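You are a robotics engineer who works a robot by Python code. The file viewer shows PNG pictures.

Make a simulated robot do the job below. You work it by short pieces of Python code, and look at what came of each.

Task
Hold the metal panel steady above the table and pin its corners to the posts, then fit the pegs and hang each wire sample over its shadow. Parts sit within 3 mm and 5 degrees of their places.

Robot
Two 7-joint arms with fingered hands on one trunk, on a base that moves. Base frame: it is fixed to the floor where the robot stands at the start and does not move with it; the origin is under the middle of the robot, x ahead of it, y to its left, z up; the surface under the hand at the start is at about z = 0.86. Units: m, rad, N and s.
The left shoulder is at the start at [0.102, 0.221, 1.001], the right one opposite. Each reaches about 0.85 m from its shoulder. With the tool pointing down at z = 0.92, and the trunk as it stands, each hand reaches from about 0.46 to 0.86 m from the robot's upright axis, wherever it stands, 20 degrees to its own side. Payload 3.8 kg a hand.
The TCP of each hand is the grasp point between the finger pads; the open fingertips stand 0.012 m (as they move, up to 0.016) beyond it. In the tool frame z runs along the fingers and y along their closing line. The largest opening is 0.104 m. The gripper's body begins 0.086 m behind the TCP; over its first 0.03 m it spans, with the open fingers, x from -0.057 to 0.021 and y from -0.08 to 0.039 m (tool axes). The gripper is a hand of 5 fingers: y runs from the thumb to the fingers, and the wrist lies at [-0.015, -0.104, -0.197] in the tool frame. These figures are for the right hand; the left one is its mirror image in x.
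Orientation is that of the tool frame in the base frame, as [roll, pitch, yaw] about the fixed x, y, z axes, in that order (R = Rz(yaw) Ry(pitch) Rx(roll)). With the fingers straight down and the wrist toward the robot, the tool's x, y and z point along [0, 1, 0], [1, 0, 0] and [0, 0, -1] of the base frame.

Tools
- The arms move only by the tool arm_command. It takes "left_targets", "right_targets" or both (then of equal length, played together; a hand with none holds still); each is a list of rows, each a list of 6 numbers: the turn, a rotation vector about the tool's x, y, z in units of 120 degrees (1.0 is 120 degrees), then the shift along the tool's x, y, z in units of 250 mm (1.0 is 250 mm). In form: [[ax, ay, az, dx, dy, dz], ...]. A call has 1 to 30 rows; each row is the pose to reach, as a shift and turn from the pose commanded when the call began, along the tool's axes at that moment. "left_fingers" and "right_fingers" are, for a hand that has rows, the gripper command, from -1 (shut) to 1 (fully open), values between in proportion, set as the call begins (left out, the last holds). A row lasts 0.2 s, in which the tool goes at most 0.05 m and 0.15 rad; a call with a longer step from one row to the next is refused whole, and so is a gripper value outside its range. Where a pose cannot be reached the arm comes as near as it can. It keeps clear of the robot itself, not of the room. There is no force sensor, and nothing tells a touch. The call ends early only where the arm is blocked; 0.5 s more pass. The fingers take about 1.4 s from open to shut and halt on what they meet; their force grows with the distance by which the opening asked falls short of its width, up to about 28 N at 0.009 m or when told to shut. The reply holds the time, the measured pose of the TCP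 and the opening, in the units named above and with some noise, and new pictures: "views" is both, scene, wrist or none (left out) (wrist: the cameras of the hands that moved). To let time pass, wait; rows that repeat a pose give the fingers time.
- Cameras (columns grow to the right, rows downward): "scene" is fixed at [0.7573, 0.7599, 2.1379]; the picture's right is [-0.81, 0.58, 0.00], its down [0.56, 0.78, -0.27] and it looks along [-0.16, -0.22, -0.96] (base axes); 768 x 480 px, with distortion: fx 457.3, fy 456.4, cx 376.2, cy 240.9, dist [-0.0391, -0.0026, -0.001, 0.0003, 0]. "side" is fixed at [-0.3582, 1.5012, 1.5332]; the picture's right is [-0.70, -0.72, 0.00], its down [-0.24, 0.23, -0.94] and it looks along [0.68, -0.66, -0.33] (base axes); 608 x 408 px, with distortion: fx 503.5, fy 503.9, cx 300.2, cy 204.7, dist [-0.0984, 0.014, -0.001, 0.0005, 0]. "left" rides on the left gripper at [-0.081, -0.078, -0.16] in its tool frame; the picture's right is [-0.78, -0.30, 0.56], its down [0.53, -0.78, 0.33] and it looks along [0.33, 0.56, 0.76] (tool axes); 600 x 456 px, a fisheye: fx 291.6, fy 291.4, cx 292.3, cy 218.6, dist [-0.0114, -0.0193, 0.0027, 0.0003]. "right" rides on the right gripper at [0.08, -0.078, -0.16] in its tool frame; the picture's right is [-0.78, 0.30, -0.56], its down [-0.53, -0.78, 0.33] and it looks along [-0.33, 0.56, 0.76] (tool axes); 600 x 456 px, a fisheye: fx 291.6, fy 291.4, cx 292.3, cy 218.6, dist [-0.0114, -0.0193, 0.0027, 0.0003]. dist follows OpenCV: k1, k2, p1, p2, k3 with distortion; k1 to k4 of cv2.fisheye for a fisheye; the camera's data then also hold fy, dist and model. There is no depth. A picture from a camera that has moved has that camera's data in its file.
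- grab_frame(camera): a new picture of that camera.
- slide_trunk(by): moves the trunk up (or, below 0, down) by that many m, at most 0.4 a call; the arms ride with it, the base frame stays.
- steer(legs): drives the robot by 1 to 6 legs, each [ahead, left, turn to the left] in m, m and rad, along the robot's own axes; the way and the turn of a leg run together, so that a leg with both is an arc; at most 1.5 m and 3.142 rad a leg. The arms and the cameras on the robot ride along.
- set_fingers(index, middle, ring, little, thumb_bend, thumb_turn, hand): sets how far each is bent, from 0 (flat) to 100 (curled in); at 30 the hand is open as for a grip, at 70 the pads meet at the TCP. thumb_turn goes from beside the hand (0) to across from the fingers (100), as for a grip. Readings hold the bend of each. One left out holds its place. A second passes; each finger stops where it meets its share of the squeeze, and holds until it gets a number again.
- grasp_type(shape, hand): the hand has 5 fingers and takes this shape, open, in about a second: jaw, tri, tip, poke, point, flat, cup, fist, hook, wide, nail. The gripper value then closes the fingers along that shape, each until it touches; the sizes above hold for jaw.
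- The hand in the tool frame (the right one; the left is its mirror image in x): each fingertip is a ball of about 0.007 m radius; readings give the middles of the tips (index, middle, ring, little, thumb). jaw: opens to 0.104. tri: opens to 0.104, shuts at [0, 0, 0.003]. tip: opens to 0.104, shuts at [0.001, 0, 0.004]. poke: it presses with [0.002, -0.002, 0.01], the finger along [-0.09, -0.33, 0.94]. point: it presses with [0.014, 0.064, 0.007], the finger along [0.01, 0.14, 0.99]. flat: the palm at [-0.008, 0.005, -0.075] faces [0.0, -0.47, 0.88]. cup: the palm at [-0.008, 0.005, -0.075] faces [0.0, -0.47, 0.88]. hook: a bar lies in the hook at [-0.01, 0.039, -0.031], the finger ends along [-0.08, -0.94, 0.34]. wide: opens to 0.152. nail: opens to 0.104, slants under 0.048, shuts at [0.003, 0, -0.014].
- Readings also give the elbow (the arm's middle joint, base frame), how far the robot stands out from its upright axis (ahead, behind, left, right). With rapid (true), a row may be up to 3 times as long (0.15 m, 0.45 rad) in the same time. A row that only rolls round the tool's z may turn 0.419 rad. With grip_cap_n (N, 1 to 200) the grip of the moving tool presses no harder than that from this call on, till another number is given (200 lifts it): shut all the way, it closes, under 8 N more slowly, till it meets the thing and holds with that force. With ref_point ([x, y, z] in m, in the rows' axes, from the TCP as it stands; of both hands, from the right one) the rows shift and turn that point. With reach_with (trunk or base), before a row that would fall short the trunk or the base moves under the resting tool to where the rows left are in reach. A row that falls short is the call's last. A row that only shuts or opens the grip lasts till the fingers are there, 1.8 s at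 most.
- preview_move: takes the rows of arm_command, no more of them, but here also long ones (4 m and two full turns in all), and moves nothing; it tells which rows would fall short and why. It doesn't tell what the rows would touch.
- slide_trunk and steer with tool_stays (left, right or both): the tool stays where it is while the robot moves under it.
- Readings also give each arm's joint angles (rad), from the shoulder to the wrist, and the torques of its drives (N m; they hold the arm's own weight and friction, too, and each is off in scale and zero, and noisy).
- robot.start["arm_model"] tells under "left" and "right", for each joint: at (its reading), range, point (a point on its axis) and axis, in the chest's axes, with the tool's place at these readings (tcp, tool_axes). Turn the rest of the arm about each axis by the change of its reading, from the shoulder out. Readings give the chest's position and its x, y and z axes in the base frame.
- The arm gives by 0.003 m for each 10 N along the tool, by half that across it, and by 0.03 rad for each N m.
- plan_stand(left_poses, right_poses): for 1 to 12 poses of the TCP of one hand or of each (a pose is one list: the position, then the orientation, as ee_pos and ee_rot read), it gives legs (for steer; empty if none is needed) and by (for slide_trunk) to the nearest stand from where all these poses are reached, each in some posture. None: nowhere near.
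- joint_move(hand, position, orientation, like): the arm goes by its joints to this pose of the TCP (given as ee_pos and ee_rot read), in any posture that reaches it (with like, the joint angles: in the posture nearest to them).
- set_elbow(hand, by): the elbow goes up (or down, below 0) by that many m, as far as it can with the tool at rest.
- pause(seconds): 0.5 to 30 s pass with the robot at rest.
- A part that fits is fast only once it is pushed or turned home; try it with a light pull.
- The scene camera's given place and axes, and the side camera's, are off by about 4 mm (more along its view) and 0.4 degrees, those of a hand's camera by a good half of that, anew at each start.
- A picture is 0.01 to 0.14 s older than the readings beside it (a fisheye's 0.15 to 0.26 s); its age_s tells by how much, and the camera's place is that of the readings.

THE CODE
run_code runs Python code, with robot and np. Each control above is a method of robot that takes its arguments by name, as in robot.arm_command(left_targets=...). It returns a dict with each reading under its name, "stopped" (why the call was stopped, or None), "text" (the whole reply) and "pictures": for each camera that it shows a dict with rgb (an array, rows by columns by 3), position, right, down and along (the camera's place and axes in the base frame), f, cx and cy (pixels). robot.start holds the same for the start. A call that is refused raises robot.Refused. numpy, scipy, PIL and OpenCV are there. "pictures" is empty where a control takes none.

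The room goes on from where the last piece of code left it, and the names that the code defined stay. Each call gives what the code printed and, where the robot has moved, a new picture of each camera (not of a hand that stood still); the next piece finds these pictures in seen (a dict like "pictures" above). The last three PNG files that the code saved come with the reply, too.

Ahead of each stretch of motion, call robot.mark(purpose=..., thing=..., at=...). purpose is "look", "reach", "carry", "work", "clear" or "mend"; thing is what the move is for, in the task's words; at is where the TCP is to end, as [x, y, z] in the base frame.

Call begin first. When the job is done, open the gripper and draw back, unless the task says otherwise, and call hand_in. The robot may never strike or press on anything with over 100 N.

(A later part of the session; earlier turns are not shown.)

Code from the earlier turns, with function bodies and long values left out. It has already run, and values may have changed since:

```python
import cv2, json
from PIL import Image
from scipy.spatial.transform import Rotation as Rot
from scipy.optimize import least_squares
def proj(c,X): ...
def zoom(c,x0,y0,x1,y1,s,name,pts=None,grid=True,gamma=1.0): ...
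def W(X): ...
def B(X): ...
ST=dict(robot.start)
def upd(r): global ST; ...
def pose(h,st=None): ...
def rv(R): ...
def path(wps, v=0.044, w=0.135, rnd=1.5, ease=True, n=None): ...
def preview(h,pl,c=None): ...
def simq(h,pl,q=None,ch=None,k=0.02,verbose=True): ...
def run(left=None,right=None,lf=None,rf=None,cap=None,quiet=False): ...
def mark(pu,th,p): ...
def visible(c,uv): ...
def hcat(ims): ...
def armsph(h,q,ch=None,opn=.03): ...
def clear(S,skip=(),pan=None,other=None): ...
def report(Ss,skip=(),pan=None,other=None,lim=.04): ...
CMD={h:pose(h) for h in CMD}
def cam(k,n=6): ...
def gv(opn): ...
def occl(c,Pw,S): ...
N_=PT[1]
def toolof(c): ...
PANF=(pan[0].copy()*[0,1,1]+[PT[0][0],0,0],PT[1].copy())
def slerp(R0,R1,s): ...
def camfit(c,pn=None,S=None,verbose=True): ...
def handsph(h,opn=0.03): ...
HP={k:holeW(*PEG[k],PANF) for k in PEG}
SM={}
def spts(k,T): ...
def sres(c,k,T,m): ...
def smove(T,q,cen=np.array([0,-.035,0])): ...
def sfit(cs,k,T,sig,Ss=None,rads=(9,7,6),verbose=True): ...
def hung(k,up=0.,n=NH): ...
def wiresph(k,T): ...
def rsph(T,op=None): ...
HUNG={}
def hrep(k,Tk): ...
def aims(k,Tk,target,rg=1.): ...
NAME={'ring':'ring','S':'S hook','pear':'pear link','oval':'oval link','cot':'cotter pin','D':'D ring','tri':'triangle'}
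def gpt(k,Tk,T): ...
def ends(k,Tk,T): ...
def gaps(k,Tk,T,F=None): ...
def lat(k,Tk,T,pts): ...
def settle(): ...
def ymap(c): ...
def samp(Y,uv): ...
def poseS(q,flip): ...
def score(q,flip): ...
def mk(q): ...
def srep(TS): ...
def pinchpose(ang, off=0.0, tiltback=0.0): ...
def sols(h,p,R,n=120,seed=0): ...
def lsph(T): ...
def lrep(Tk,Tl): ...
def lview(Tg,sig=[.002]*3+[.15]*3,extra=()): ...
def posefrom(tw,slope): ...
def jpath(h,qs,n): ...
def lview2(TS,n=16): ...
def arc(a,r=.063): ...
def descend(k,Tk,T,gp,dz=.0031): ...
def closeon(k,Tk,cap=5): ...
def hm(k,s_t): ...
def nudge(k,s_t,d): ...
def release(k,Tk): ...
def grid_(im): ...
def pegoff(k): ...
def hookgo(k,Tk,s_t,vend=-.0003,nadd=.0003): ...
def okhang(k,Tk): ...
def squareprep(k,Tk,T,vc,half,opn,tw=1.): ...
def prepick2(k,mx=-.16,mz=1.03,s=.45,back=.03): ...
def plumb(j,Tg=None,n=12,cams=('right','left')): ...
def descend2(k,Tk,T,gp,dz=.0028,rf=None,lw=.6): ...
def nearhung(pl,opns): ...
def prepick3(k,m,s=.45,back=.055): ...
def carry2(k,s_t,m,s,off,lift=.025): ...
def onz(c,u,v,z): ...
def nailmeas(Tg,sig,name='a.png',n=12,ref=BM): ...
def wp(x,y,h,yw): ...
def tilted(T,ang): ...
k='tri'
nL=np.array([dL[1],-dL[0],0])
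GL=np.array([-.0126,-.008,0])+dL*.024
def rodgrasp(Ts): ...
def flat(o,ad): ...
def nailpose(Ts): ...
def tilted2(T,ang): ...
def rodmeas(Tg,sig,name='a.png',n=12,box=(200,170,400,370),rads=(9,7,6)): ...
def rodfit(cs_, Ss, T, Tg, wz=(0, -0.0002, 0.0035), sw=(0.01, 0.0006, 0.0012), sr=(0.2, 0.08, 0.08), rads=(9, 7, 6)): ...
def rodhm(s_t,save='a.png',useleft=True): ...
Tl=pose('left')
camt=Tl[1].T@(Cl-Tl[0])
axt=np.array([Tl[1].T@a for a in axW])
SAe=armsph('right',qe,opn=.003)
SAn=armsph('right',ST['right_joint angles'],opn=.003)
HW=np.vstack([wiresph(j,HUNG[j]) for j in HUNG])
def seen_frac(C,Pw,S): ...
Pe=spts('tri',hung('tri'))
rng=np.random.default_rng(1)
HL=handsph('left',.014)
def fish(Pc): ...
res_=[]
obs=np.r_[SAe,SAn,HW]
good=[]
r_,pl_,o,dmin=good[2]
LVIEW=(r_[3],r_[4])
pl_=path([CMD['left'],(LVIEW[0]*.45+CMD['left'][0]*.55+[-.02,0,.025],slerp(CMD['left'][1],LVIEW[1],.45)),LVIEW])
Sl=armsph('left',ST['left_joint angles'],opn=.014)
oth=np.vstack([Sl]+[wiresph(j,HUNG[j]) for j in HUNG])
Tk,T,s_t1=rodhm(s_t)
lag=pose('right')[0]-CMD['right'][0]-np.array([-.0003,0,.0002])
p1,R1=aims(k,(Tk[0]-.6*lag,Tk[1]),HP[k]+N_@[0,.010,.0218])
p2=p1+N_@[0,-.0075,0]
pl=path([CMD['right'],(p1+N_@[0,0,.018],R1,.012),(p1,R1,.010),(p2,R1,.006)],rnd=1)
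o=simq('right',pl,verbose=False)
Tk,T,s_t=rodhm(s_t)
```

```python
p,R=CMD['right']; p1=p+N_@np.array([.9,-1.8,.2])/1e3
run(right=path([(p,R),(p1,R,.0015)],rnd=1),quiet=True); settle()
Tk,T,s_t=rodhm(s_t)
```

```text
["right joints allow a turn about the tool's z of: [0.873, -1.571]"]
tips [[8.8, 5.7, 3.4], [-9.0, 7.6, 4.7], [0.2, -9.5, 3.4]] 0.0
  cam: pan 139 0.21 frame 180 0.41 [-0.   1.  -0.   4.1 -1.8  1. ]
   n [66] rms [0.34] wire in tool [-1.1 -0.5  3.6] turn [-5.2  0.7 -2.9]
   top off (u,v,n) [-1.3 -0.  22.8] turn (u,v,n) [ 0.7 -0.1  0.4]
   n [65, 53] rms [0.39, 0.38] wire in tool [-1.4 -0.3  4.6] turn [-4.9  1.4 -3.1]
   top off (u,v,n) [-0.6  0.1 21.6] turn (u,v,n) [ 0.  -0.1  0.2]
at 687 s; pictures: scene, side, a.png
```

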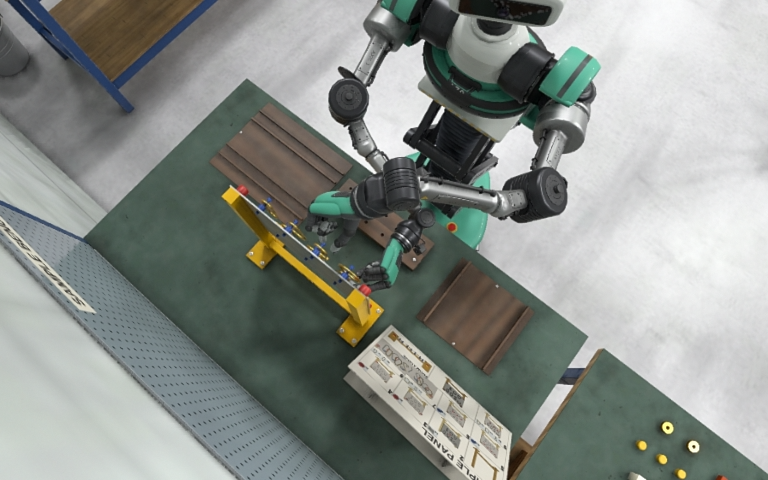

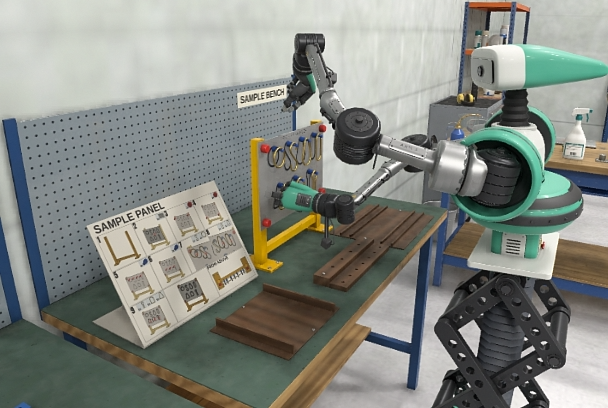

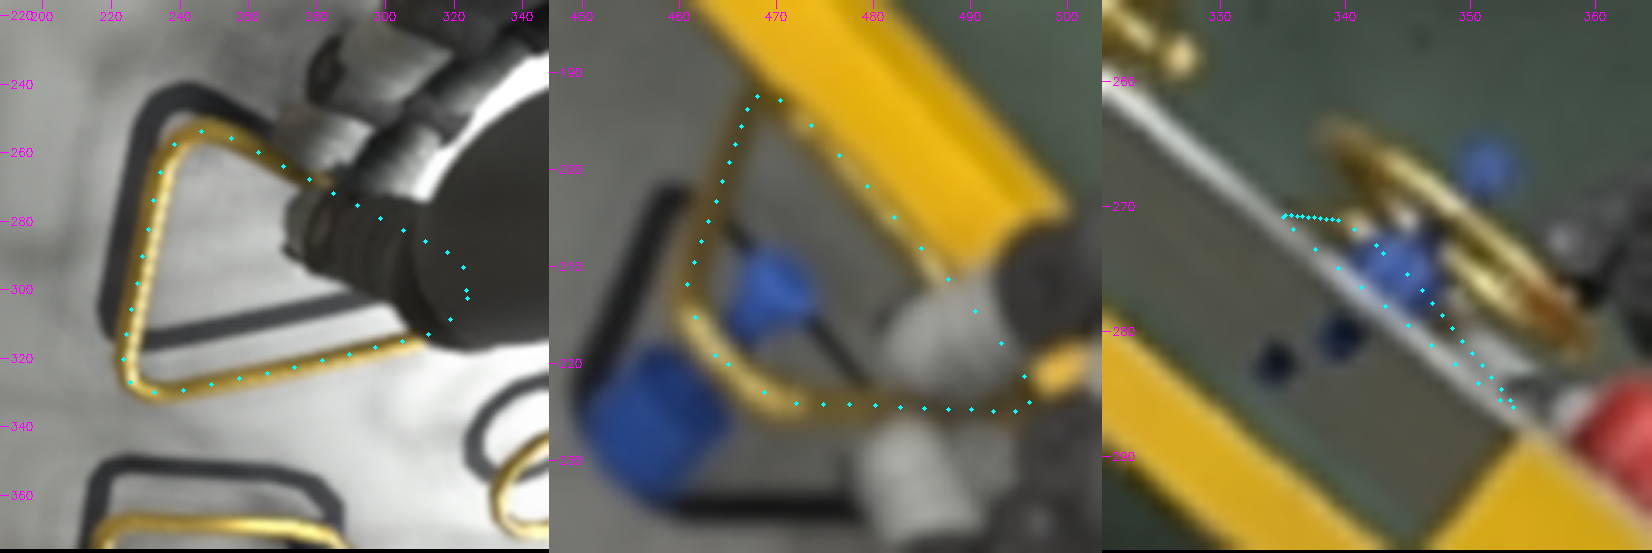

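```python
mark('clear','wire sample (%s)'%NAME[k],CMD['right'][0]+N_[:,2]*.06+N_@nL*.008)
run(right=[CMD['right']],rf=gv(.016),quiet=True); upd(robot.pause(seconds=1.0))
def freehm(j,Tg,save='a.png',n=8,sig=(.003,.001,.003,.004,.1,.05)):
    c=camfit(cam('right',n),verbose=False); T=toolof(c); S=rsph(T)
    SA=armsph('right',ST['right_joint angles'],opn=ST['right_opening'])
    cl=camfit(cam('left',12),S=SA,verbose=False)
    sig=list(sig)
    if j=='ring': sig[5]=1e-4
    for cs_,Ss in (([c],[S]),([cl],[SA]),([c,cl],[S,SA])):
        T2,ms=sfit(cs_,j,Tg,sig,Ss); hrep(j,T2)
    if save:
        ims=[]
        for c_ in (c,cl):
            uv=proj(c_,B(spts(j,T2))); u,v=uv.mean(0); w=max(np.ptp(uv,axis=0).max()*.8,22)
            ims.append(zoom(c_,u-w,v-w,u+w,v+w,330/w,None,uv[::3]))
        Image.fromarray(hcat(ims)).save(save)
    return T2,T
Tk,T=freehm('tri',hung('tri')); gaps(k,Tk,T)
print(np.round(np.array(ST['right_fingertips'])[[0,1,4]]*1e3,1).tolist(),ST['right_opening'])
for i in (0,1,4): print(np.round(N_.T@(T[0]+T[1]@ST['right_fingertips'][i]-HP[k])*1e3,1))
```

```text
["right joints allow a turn about the tool's z of: [0.873, -1.571]"]
   tri n [73] rms [0.38]
   top off (u,v,n) [-0.6 -1.  23.7] turn (u,v,n) [ 0.  -3.2 -0.4]
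   tri n [68] rms [0.24]
   top off (u,v,n) [ 0.4 -0.3 21.2] turn (u,v,n) [-0.1 -2.9 -0.7]
   tri n [73, 67] rms [0.44, 0.26]
   top off (u,v,n) [ 0.6 -0.5 21.3] turn (u,v,n) [-0.3 -4.9 -0.7]
   tip-wire gaps [5.9, 5.2, 8.2]
[[8.4, 15.1, 3.9], [-9.3, 14.9, 4.6], [-0.3, -17.3, 3.5]] 0.0168
[-36.4 -34.6  12.4]
[-29.4 -18.3  12.8]
[ -9.7 -36.7  32.6]
at 690 s; pictures: scene, right, side, a.png
```

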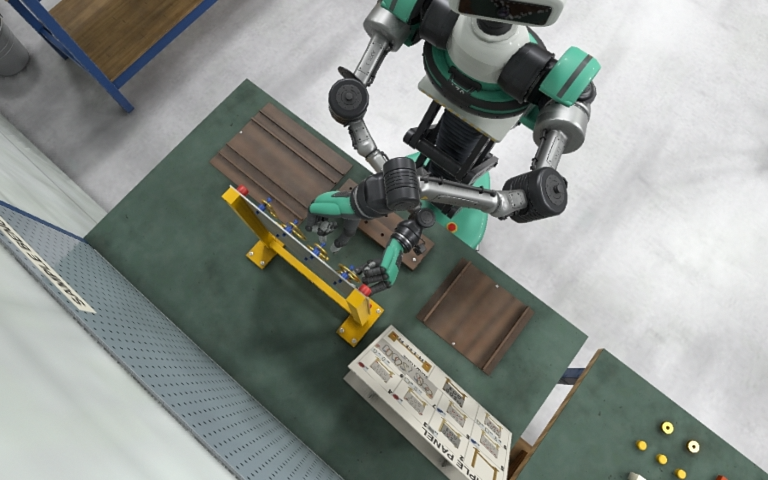

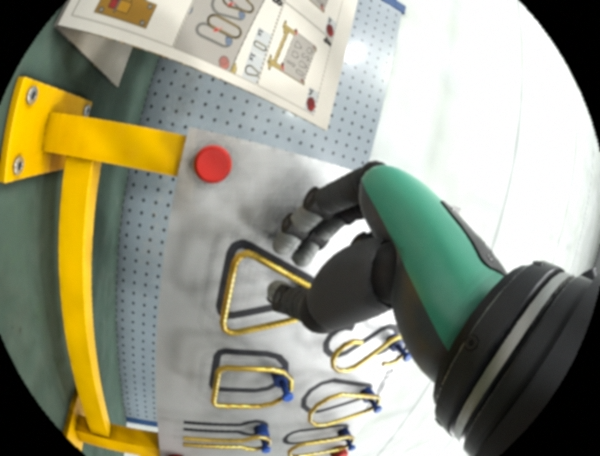

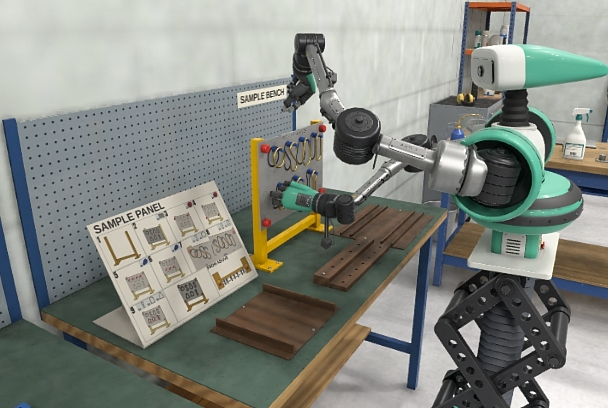

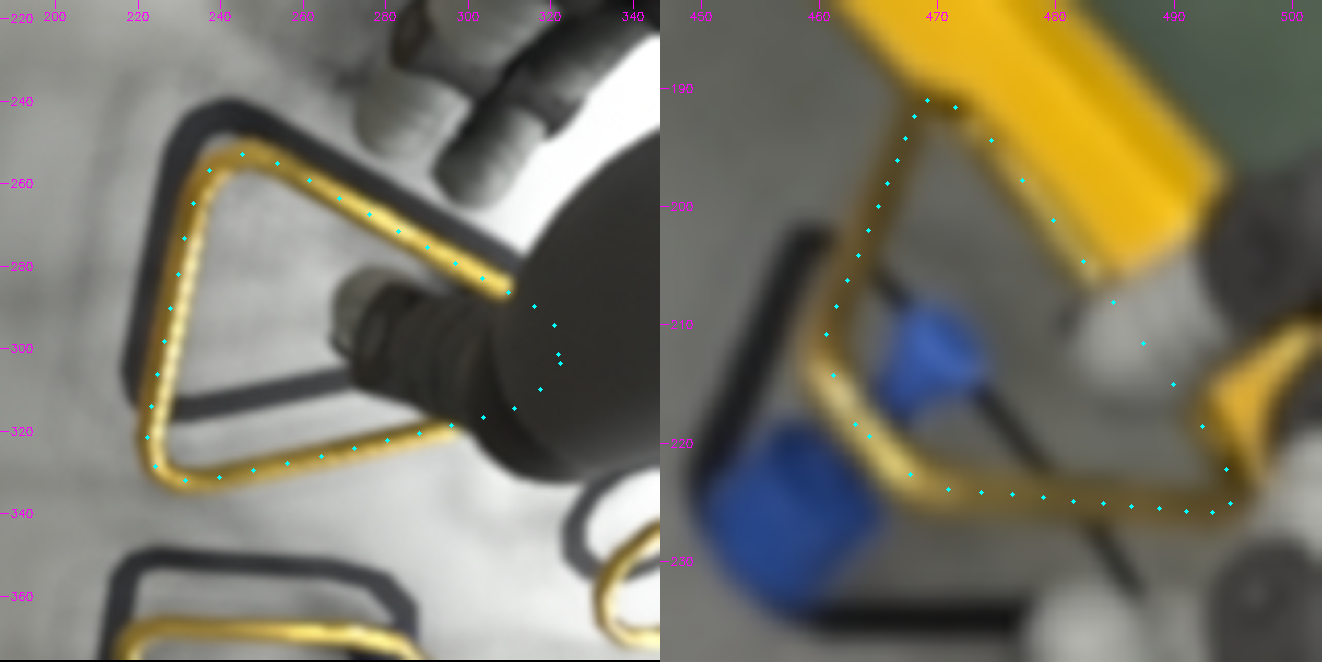

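```python
def emeas(c,k,T,S=None,rad_mm=6.5):
    # centre line from the two chroma edges, against the grey panel only
    Q,cl_,Nn=SM[k]; Pw=spts(k,T); uv=proj(c,B(Pw)); Tn=(np.roll(uv,-1,0)-np.roll(uv,1,0)) if cl_ else np.gradient(uv,axis=0)
    L=np.linalg.norm(Tn,axis=1); Tn=Tn/L[:,None]; nn=np.c_[-Tn[:,1],Tn[:,0]]
    px=c['f']/np.linalg.norm(W(c['position'])-T[0])/1e3; rad=max(rad_mm*px,4.6) if px<1.3 else 5.2*px
    ts=np.linspace(-rad,rad,81); g=uv[:,None]+ts[None,:,None]*nn[:,None]
    img=(c['rgbf'] if 'rgbf' in c else c['rgb']).astype(np.float32)
    col=cv2.remap(img,g[...,0].astype(np.float32),g[...,1].astype(np.float32),cv2.INTER_CUBIC)
    y=(col[...,0]+col[...,1])/2-col[...,2]
    ok=visible(c,uv)&(L>.35*L.max())&~occl(c,Pw,S); off=np.zeros(len(uv)); wd=off.copy()
    for i in np.where(ok)[0]:
        b0,b1=y[i,:6].mean(),y[i,-6:].mean(); pk=y[i].max()
        if max(b0,b1)>16 or pk<max(b0,b1)+22: ok[i]=False; continue
        j=np.argmax(y[i]); lv=.4
        a=np.where(y[i,:j]<b0+lv*(pk-b0))[0]; b=np.where(y[i,j:]<b1+lv*(pk-b1))[0]
        if not len(a) or not len(b): ok[i]=False; continue
        a=a[-1]; b=j+b[0]
        ta=np.interp(b0+lv*(pk-b0),y[i,a:a+2],ts[a:a+2]); tb=np.interp(b1+lv*(pk-b1),y[i,b-1:b+1][::-1],ts[b-1:b+1][::-1])
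        off[i]=(ta+tb)/2; wd[i]=(tb-ta)/px
    if not cl_: ok[:2]=False; ok[-2:]=False
    return np.where(ok)[0],(uv+off[:,None]*nn)[ok],nn[ok],wd[ok]
def efit(cs_,k,T,sig,Ss):
    q=np.zeros(6); sig=np.array(sig,float)
    for it in range(3):
        ms=[emeas(c_,k,smove(T,q),S) for c_,S in zip(cs_,Ss)]
        f=lambda q:np.concatenate([sres(c_,k,smove(T,q),m)/.3 for c_,m in zip(cs_,ms) if len(m[0])]+[q/sig])
        r_=least_squares(f,q,loss='soft_l1',x_scale=[1e-3]*3+[.02]*3); q=r_.x
    Tq=smove(T,q); J=r_.jac; sd=np.sqrt(np.diag(np.linalg.inv(J.T@J)))
    print('  ',k,'n',[len(m[0]) for m in ms],'rms',[round(float(np.sqrt(np.mean(sres(c_,k,Tq,m)**2))),2) if len(m[0]) else 0 for c_,m in zip(cs_,ms)],'wd',[round(float(np.median(m[3])),1) if len(m[0]) else 0 for m in ms],'sd n %.1f tw %.1f'%(sd[2]*1e3,np.degrees(sd[4])),end='')
    hrep(k,Tq); return Tq,ms
c=camfit(cam('right',20)); T=toolof(c); S=rsph(T); SA=armsph('right',ST['right_joint angles'],opn=ST['right_opening'])
cl=camfit(cam('left',30),S=SA)
SL=armsph('left',ST['left_joint angles'],opn=.014)[:25]
for j in ('tri','ring','S','pear','oval','D','cot'):
    sig=[.003,.001,.003,.003,.1,.06 if j!='ring' else 1e-4]
    for cs_,Ss in (([c],[S]),([cl],[SA]),([c,cl],[S,SA])):
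        try: Tq,ms=efit(cs_,j,hung(j),sig,Ss)
        except Exception as e: print(j,'x',e)
    if j=='tri':
        ims=[]
        for c_,m in zip((c,cl),ms):
            uv=proj(c_,B(spts(j,Tq))); u,v=uv.mean(0); w=max(np.ptp(uv,axis=0).max()*.7,22)
            ims.append(zoom(c_,u-w,v-w,u+w,v+w,380/w,None,m[1]))
        Image.fromarray(hcat(ims)).save('a.png')
```

```text
cam: pan 144 0.21 frame 179 0.43 [-0.   1.  -0.1  4.2 -2.1  1.1]
  cam: pan 169 0.24 frame 136 0.50 [-3.   2.9  0.4  1.4  2.4  1.2]
   tri n [72] rms [0.17] wd [5.0] sd n 0.8 tw 0.8   top off (u,v,n) [-0.  -0.1 22.6] turn (u,v,n) [ 0.1 -4.1 -0.3]
   tri n [61] rms [0.18] wd [5.8] sd n 0.6 tw 1.3   top off (u,v,n) [ 0.2 -0.5 21.3] turn (u,v,n) [-0.  -5.1  0.2]
   tri n [72, 61] rms [0.18, 0.19] wd [5.0, 5.8] sd n 0.1 tw 0.2   top off (u,v,n) [ 0.3  0.  21.7] turn (u,v,n) [-0.  -4.8 -0.4]
   ring n [0] rms [0] wd [0] sd n 3.0 tw 5.7   top off (u,v,n) [ 0.  0. 21.] turn (u,v,n) [0. 0. 0.]
   ring n [87] rms [0.15] wd [4.7] sd n 0.3 tw 0.2   top off (u,v,n) [-0.4 -1.2 19.6] turn (u,v,n) [ 0.   0.1 -0. ]
   ring n [0, 87] rms [0, 0.15] wd [0, 4.7] sd n 0.3 tw 0.2   top off (u,v,n) [-0.4 -1.2 19.6] turn (u,v,n) [ 0.   0.1 -0. ]
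   S n [34] rms [0.13] wd [5.8] sd n 1.1 tw 0.7   top off (u,v,n) [-0.1 -0.4 19.8] turn (u,v,n) [-0.  -0.4  3.7]
   S n [85] rms [0.16] wd [5.1] sd n 0.7 tw 0.4   top off (u,v,n) [ 1.2 -5.1 16.9] turn (u,v,n) [-0.5 -2.5  3.1]
   S n [33, 85] rms [0.23, 0.28] wd [5.9, 5.0] sd n 0.1 tw 0.4   top off (u,v,n) [-0.7 -0.9 20.3] turn (u,v,n) [ 0.  -1.9  3.4]
   pear n [89] rms [0.1] wd [6.0] sd n 0.9 tw 0.3   top off (u,v,n) [-2.9 -1.5 23.4] turn (u,v,n) [0.2 0.5 1.9]
   pear n [97] rms [0.17] wd [5.2] sd n 0.5 tw 0.3   top off (u,v,n) [-0.4 -2.1 20.8] turn (u,v,n) [-0.   0.3  1.5]
   pear n [89, 97] rms [0.17, 0.24] wd [6.1, 5.2] sd n 0.1 tw 0.1   top off (u,v,n) [-1.8 -0.5 22.2] turn (u,v,n) [0.3 0.3 2.1]
   oval n [47] rms [0.16] wd [6.6] sd n 0.9 tw 1.1   top off (u,v,n) [ 1.7 -0.7 21.6] turn (u,v,n) [ 0.1 -2.8 -0.4]
   oval n [76] rms [0.1] wd [5.5] sd n 0.8 tw 0.3   top off (u,v,n) [-1.2 -0.8 22.2] turn (u,v,n) [ 0.  -0.3 -0.3]
   oval n [48, 77] rms [0.28, 0.14] wd [6.5, 5.5] sd n 0.2 tw 0.2   top off (u,v,n) [-0.6 -1.1 21.9] turn (u,v,n) [ 0.   0.1 -0.2]
   D n [92] rms [0.14] wd [5.2] sd n 0.3 tw 0.2   top off (u,v,n) [ 0.5 -0.9 20.9] turn (u,v,n) [-0.  -0.3  0.5]
   D n [43] rms [0.12] wd [6.0] sd n 0.6 tw 0.8   top off (u,v,n) [-1.3 -0.6 21.3] turn (u,v,n) [0.  1.5 0.6]
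   D n [92, 45] rms [0.17, 0.34] wd [5.2, 6.0] sd n 0.1 tw 0.1   top off (u,v,n) [-0.  -1.  21.2] turn (u,v,n) [-0.1 -0.3  0.5]
   cot n [27] rms [0.15] wd [5.7] sd n 1.4 tw 0.6   top off (u,v,n) [ 2.4 -0.8 21.3] turn (u,v,n) [ 0.   1.6 -1.6]
   cot n [15] rms [0.13] wd [6.9] sd n 0.6 tw 1.5   top off (u,v,n) [-1.7 -0.3 23.1] turn (u,v,n) [-0.   1.8  0.3]
   cot n [27, 13] rms [0.16, 0.27] wd [5.7, 7.3] sd n 0.2 tw 0.5   top off (u,v,n) [ 0.2 -1.7 22.7] turn (u,v,n) [ 0.   1.9 -1.6]
at 690 s; pictures: a.png
```

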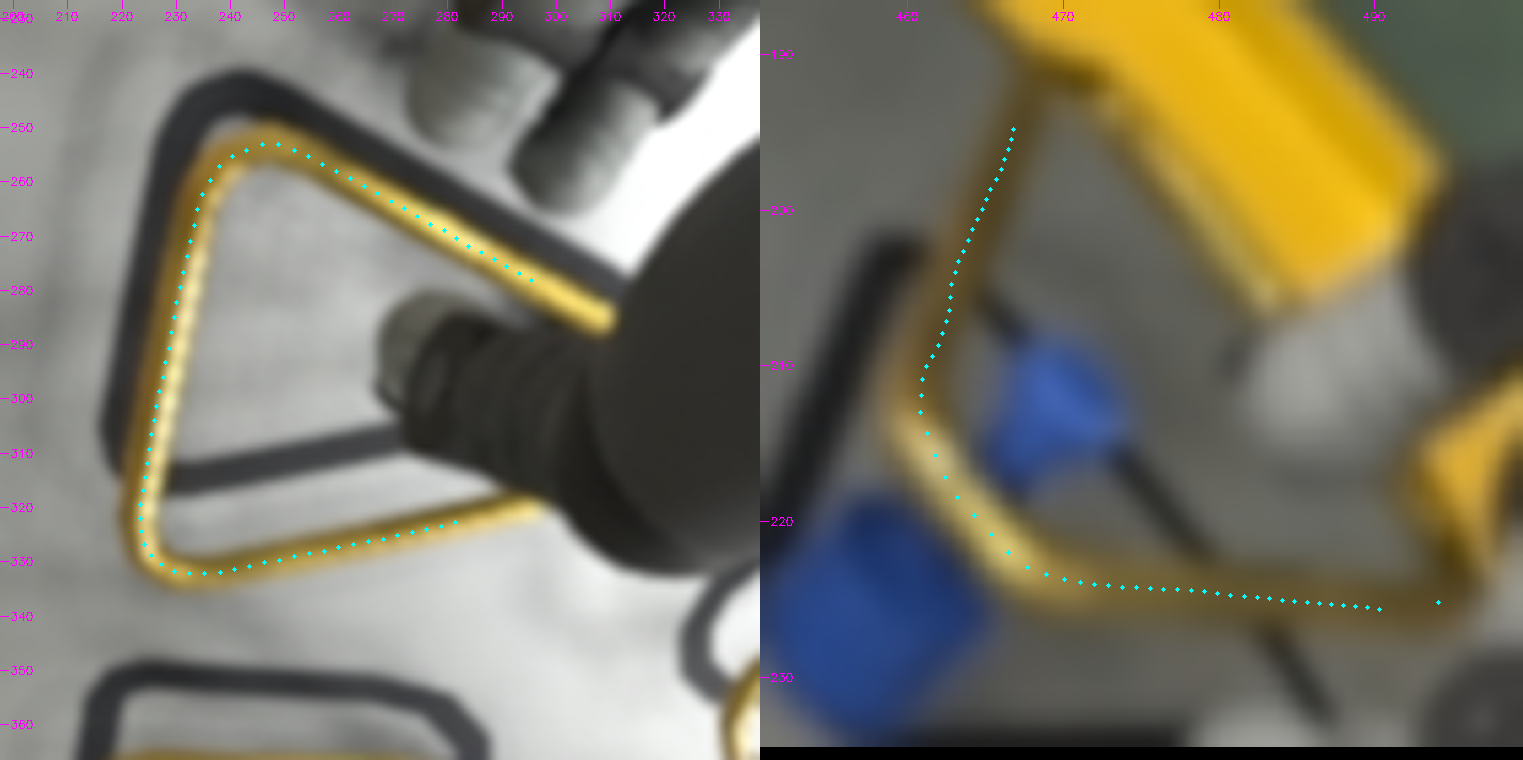

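```python
def trim(Tg,n=8,save='a.png'):
    c=camfit(cam('right',n),verbose=False); T=toolof(c); S=rsph(T); SA=armsph('right',ST['right_joint angles'],opn=ST['right_opening'])
    cl=camfit(cam('left',12),S=SA,verbose=False)
    Tq,ms=efit([c,cl],'tri',Tg,[.002,.001,.002,.05,.1,.05],[S,SA])
    for i in (0,1):
        t=T[0]+T[1]@ST['right_fingertips'][i]; d=Tq[1].T@(t-(Tq[0]+Tq[1]@GL)); 
        print('   finger',i,'out %.1f behind %.1f dist %.1f  n %.1f'%(d@nL*1e3,-d[2]*1e3,np.hypot(d@nL,d[2])*1e3,(N_.T@(t-HP['tri']))[2]*1e3))
    ims=[]
    for c_ in (c,cl):
        uv=proj(c_,B(spts('tri',Tq))); u,v=uv.mean(0); w=max(np.ptp(uv,axis=0).max()*.75,22); ims.append(zoom(c_,u-w,v-w,u+w,v+w,300/w,None,uv[::3]))
    Image.fromarray(hcat(ims)).save(save)
    return Tq,T
Tk,T=trim(hung('tri'))
d=np.mean([Tk[1].T@(T[0]+T[1]@ST['right_fingertips'][i]-(Tk[0]+Tk[1]@GL)) for i in (0,1)],0)
p,R=CMD['right']; p1=p+Tk[1]@(nL*(.0045-d@nL)+np.array([0,0,-.0089-d[2]])); print(np.round(N_.T@(p1-p)*1e3,1))
mark('work','wire sample (%s)'%NAME[k],p1+N_[:,2]*.002)
run(right=path([(p,R),(p*.6+p1*.4+N_[:,2]*(p1-p)@N_[:,2]*.6 if False else p+(p1-p)*.4+N_[:,2]*((p1-p)@N_[:,2])*.6,R,.003),(p1,R,.003)],rnd=1),quiet=True); settle()
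Tk,T=trim(Tk)
```

```text
tri n [72, 61] rms [0.18, 0.19] wd [5.0, 5.8] sd n 0.1 tw 0.2   top off (u,v,n) [ 0.3  0.  21.6] turn (u,v,n) [-0.  -4.8 -0.4]
   finger 0 out 14.1 behind 6.2 dist 15.4  n 12.4
   finger 1 out 13.1 behind 6.3 dist 14.5  n 12.8
[ 8.7 -3.1 -1.9]
["right joints allow a turn about the tool's z of: [0.873, -1.745]"]
   tri n [72, 54] rms [0.22, 0.21] wd [5.1, 6.0] sd n 0.1 tw 0.3   top off (u,v,n) [ 0.2 -0.1 21.7] turn (u,v,n) [-0.1 -4.8 -0.3]
   finger 0 out 4.5 behind 9.3 dist 10.4  n 10.1
   finger 1 out 3.5 behind 9.4 dist 10.0  n 10.6
at 691 s; pictures: scene, right, side, a.png
```

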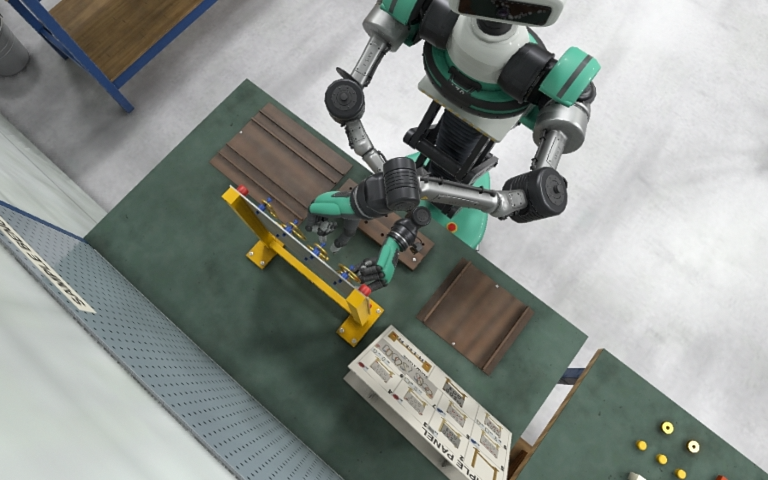

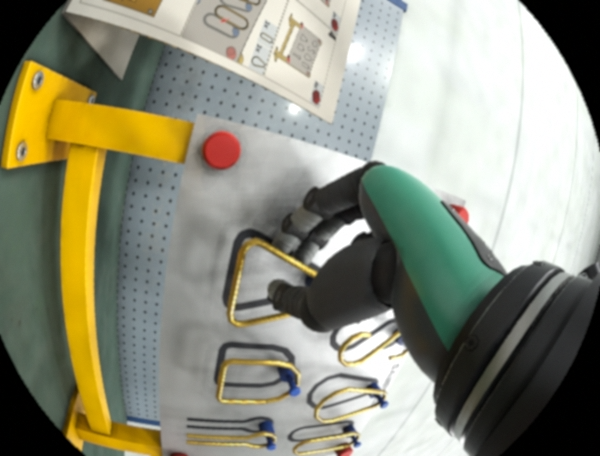

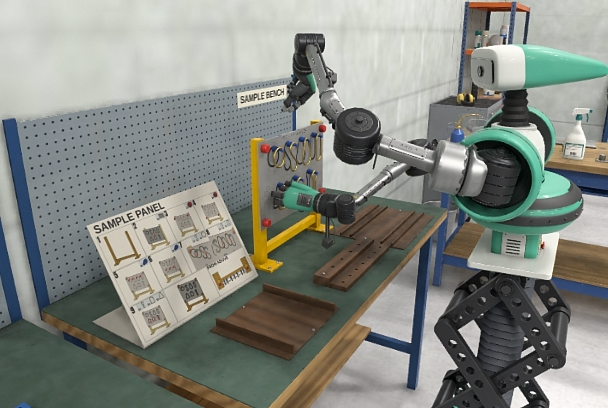

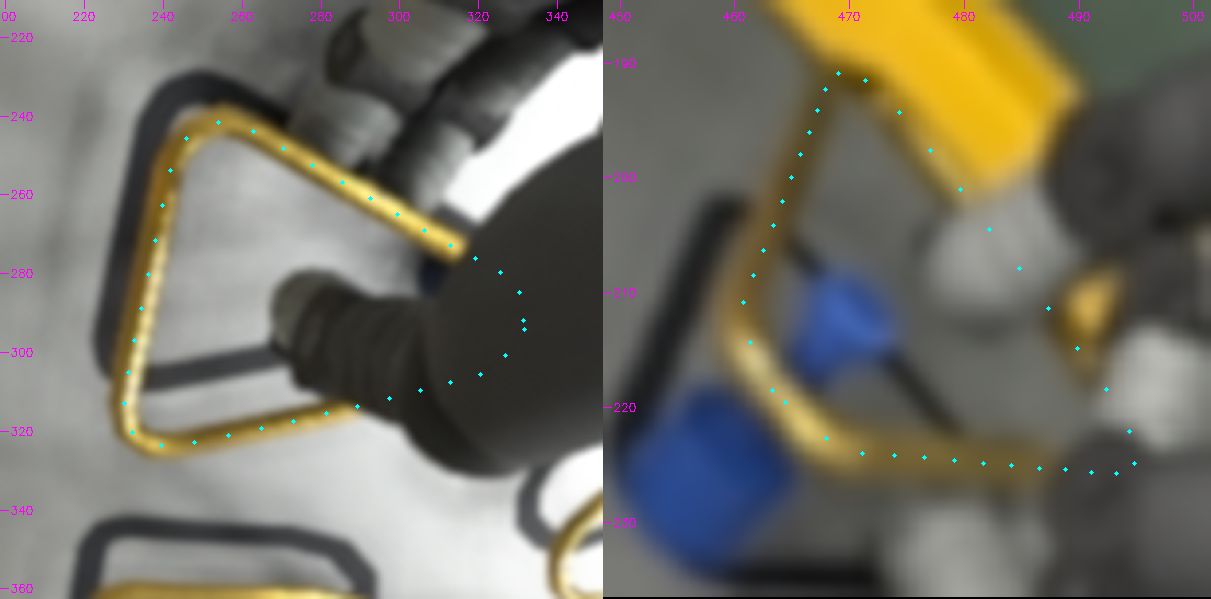

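```python
def stepn(dn):
    p,R=CMD['right']; p1=p+N_[:,2]*dn/1e3
    run(right=[(p+(p1-p)*s,R) for s in (.35,.7,1)],quiet=True); settle()
stepn(2.0); Tk,T=trim(Tk)
```

```text
["right joints allow a turn about the tool's z of: [0.873, -1.745]"]
   tri n [72, 53] rms [0.22, 0.21] wd [5.2, 5.9] sd n 0.1 tw 0.2   top off (u,v,n) [ 0.1 -0.1 21.7] turn (u,v,n) [-1.6 -0.9  0.3]
   finger 0 out 3.6 behind 9.9 dist 10.5  n 12.4
   finger 1 out 2.4 behind 9.1 dist 9.4  n 12.9
at 693 s; pictures: scene, side, a.png
```

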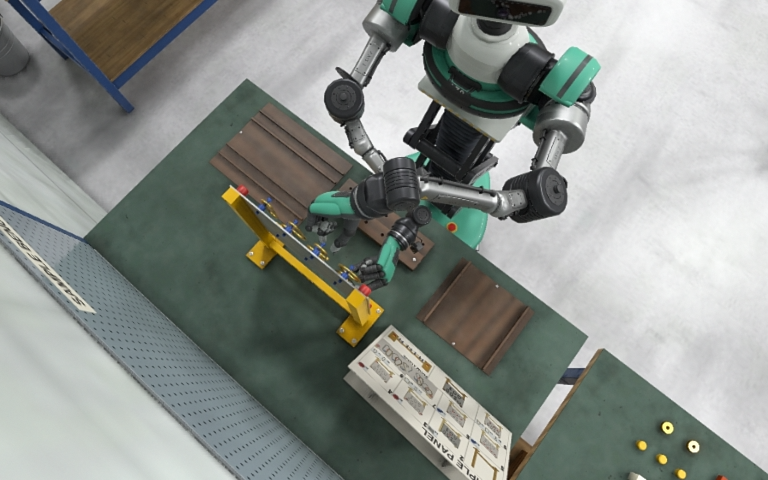

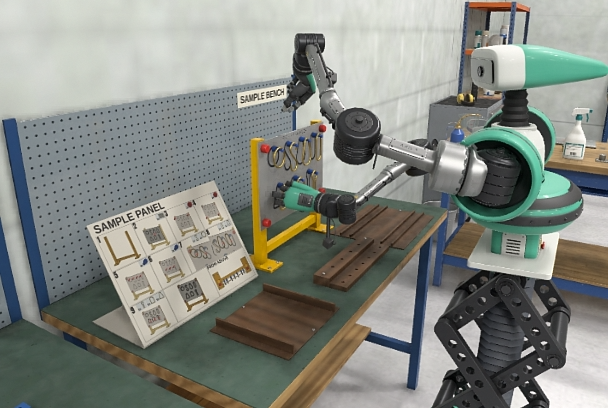

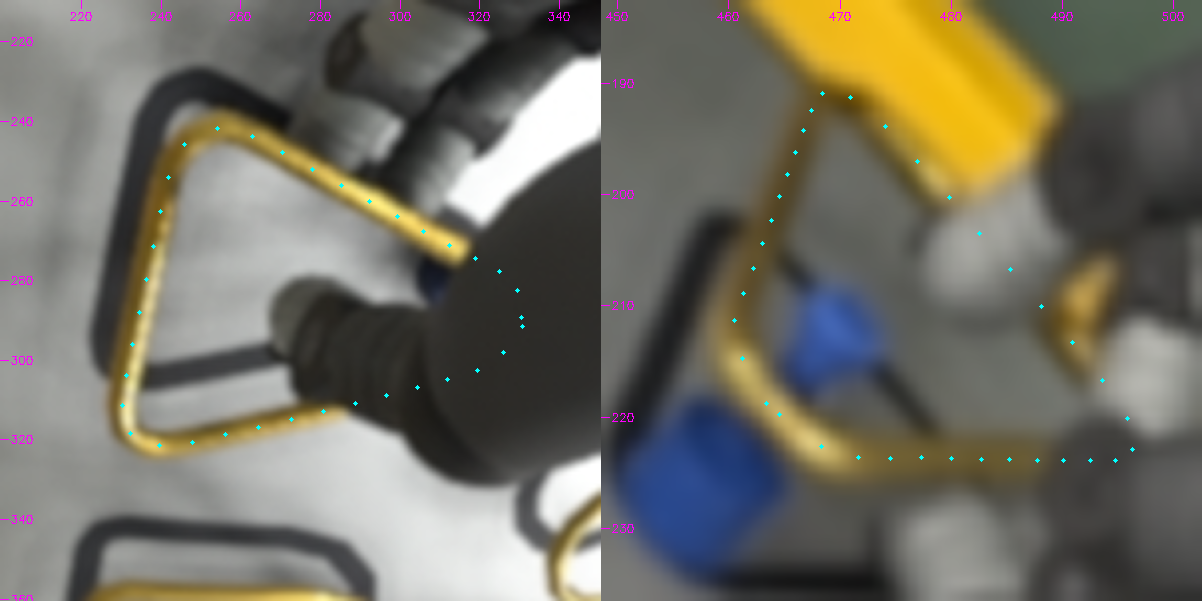

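```python
p,R=CMD['right']; nLw=N_@nL; nn_=N_[:,2]
a1=p-nn_*.0022; a2=a1+nLw*.0075; a3=a2+nLw*.004+nn_*.004; a4=a3+nLw*.004+nn_*.014; a5=a4+nn_*.035
mark('clear','wire sample (%s)'%NAME[k],a5)
pl=path([(p,R),(a1,R,.0011),(a2,R,.003),(a3,R,.004),(a4,R,.008),(a5,R,.02)],rnd=.8)
o=simq('right',pl,verbose=False); print(len(pl),o[:,12].min()); report([armsph('right',q[:7],opn=.017) for q in o],pan=PANF,other=oth,lim=.03)
run(right=pl); upd(robot.pause(seconds=1.0))
Tk,T=trim(hung('tri'))
```

```text
11 0.38531295810483485
clear: {'panel': (5, 3), 'peg_tri': (13, 1), 'postL': (15, 5), 'peg_trik': (18, 1)}
["right joints allow a turn about the tool's z of: [1.047, -1.92]"]
right p [-0.0771  0.1174  1.0633] dp [ 1.7 -0.7  0.5] dr [ 0.16 -0.06  0.17] open 0.0161 q [ 1.35 -0.   -1.78  1.46 -0.31 -1.56  0.61] el [-0.34 -0.17  1.16]
   tri n [88, 60] rms [0.22, 0.21] wd [5.6, 5.8] sd n 0.1 tw 0.2   top off (u,v,n) [ 0.   0.2 21.8] turn (u,v,n) [-0.9 -0.7  0.1]
   finger 0 out 17.7 behind -40.1 dist 43.8  n 61.9
   finger 1 out 16.6 behind -40.7 dist 43.9  n 62.3
at 697 s; pictures: scene, right, side, a.png
```

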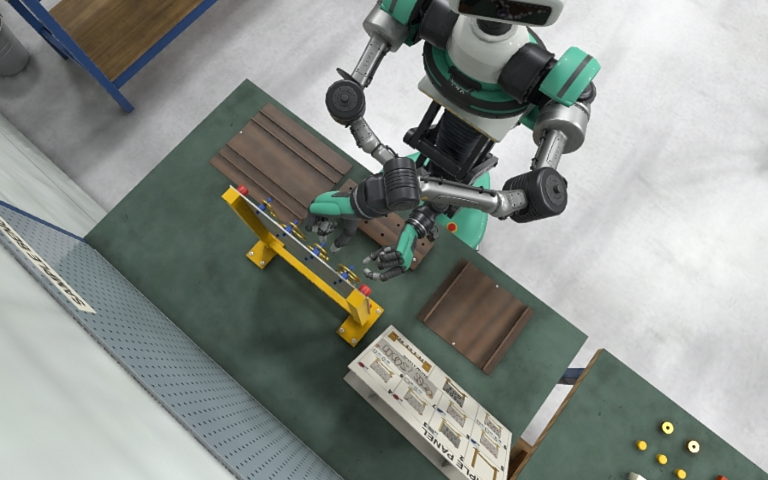

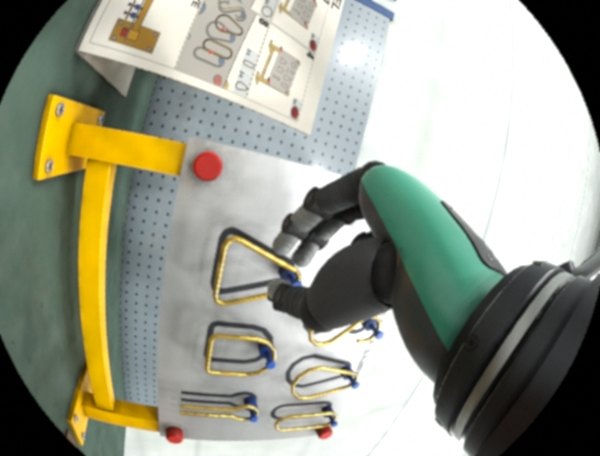

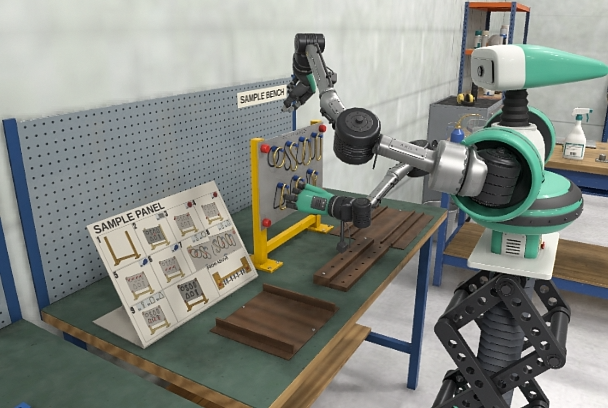

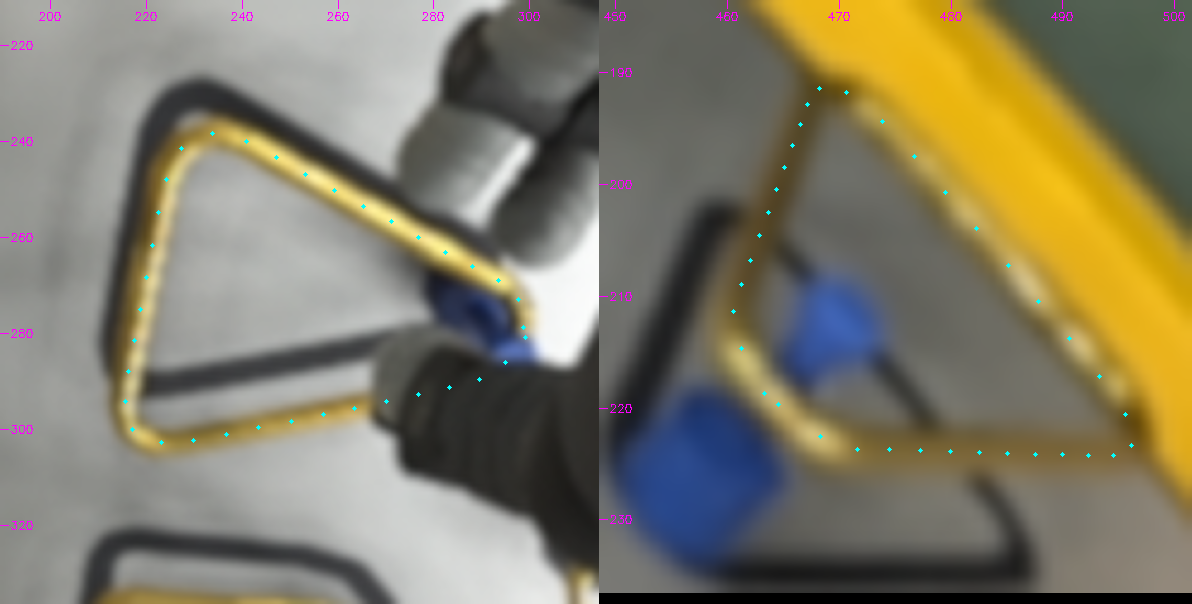

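```python
HUNG['tri']=Tk
c=camfit(cam('right',24)); T=toolof(c); S=rsph(T); SA=armsph('right',ST['right_joint angles'],opn=ST['right_opening'])
cl=camfit(cam('left',30),S=SA)
FIN={}
for j in ('ring','S','pear','oval','tri','D','cot'):
    sig=[.002,.001,.003,.005,.1,.06 if j!='ring' else 1e-4]
    Tq,ms=efit([c,cl],j,hung(j),sig,[S,SA]); FIN[j]=Tq
    P=SM[j][0]; cen=np.r_[P.mean(0),0]; T0=hung(j)
    d=N_.T@((Tq[0]+Tq[1]@cen)-(T0[0]+T0[1]@cen))*1e3
    print('      centroid',np.round(cen[:2]*1e3,1),'off',np.round(d,1),'|d| %.1f'%np.linalg.norm(d),'angle %.1f'%np.degrees(np.linalg.norm(rv(Tq[1]@N_.T))))
Image.fromarray(cl['rgb'][70:400,230:560]).resize((1155,1155),Image.BICUBIC).save('a.png')
Image.fromarray(c['rgb'][120:456,130:420]).resize((1015,1176),Image.BICUBIC).rotate(90,expand=True).save('b.png')
```

```text
cam: pan 148 0.32 frame 197 0.52 [ 2.4  1.7 -0.1  3.2 -1.   1.6]
  cam: pan 178 0.23 frame 155 0.48 [-3.1  2.8  0.4  1.3  2.6  1.2]
   ring n [0, 87] rms [0, 0.15] wd [0, 4.7] sd n 0.3 tw 0.2   top off (u,v,n) [-0.4 -1.  19.7] turn (u,v,n) [ 0.   0.1 -0. ]
      centroid [ -0.  -22.3] off [-0.4 -1.  -1.3] |d| 1.7 angle 0.1
   S n [14, 85] rms [0.09, 0.26] wd [5.8, 5.0] sd n 0.1 tw 0.4   top off (u,v,n) [-0.5 -1.3 20. ] turn (u,v,n) [ 0.1 -2.6  3.2]
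      centroid [ -0.2 -37.1] off [ 1.6 -1.2 -1. ] |d| 2.2 angle 4.1
   pear n [102, 97] rms [0.2, 0.25] wd [6.2, 5.2] sd n 0.1 tw 0.1   top off (u,v,n) [-0.9 -0.5 21.8] turn (u,v,n) [-0.1  0.4  1.1]
      centroid [ -0.  -39.2] off [-0.1 -0.5  0.8] |d| 1.0 angle 1.2
   oval n [84, 79] rms [0.2, 0.17] wd [6.6, 5.5] sd n 0.1 tw 0.2   top off (u,v,n) [-0.7 -0.9 22. ] turn (u,v,n) [ 0.1 -0.3  0.2]
      centroid [ -0.  -37.5] off [-0.6 -0.9  1. ] |d| 1.4 angle 0.4
   tri n [88, 60] rms [0.21, 0.21] wd [5.7, 5.8] sd n 0.1 tw 0.2   top off (u,v,n) [ 0.   0.2 21.9] turn (u,v,n) [-0.7 -0.8  0.2]
      centroid [ -0.  -36.5] off [0.2 0.2 1.3] |d| 1.4 angle 1.1
   D n [92, 48] rms [0.18, 0.39] wd [5.5, 6.1] sd n 0.2 tw 0.2   top off (u,v,n) [-0.  -1.  21.2] turn (u,v,n) [ 0.1 -0.3  0.6]
      centroid [ -0.  -30.3] off [ 0.3 -1.   0.1] |d| 1.0 angle 0.7
   cot n [29, 13] rms [0.15, 0.29] wd [6.0, 7.3] sd n 0.2 tw 0.5   top off (u,v,n) [-0.1 -1.5 22.7] turn (u,v,n) [-0.   1.7 -0.7]
      centroid [ -0.  -35.8] off [-0.6 -1.5  1.7] |d| 2.4 angle 1.9
at 697 s; pictures: a.png, b.png
```

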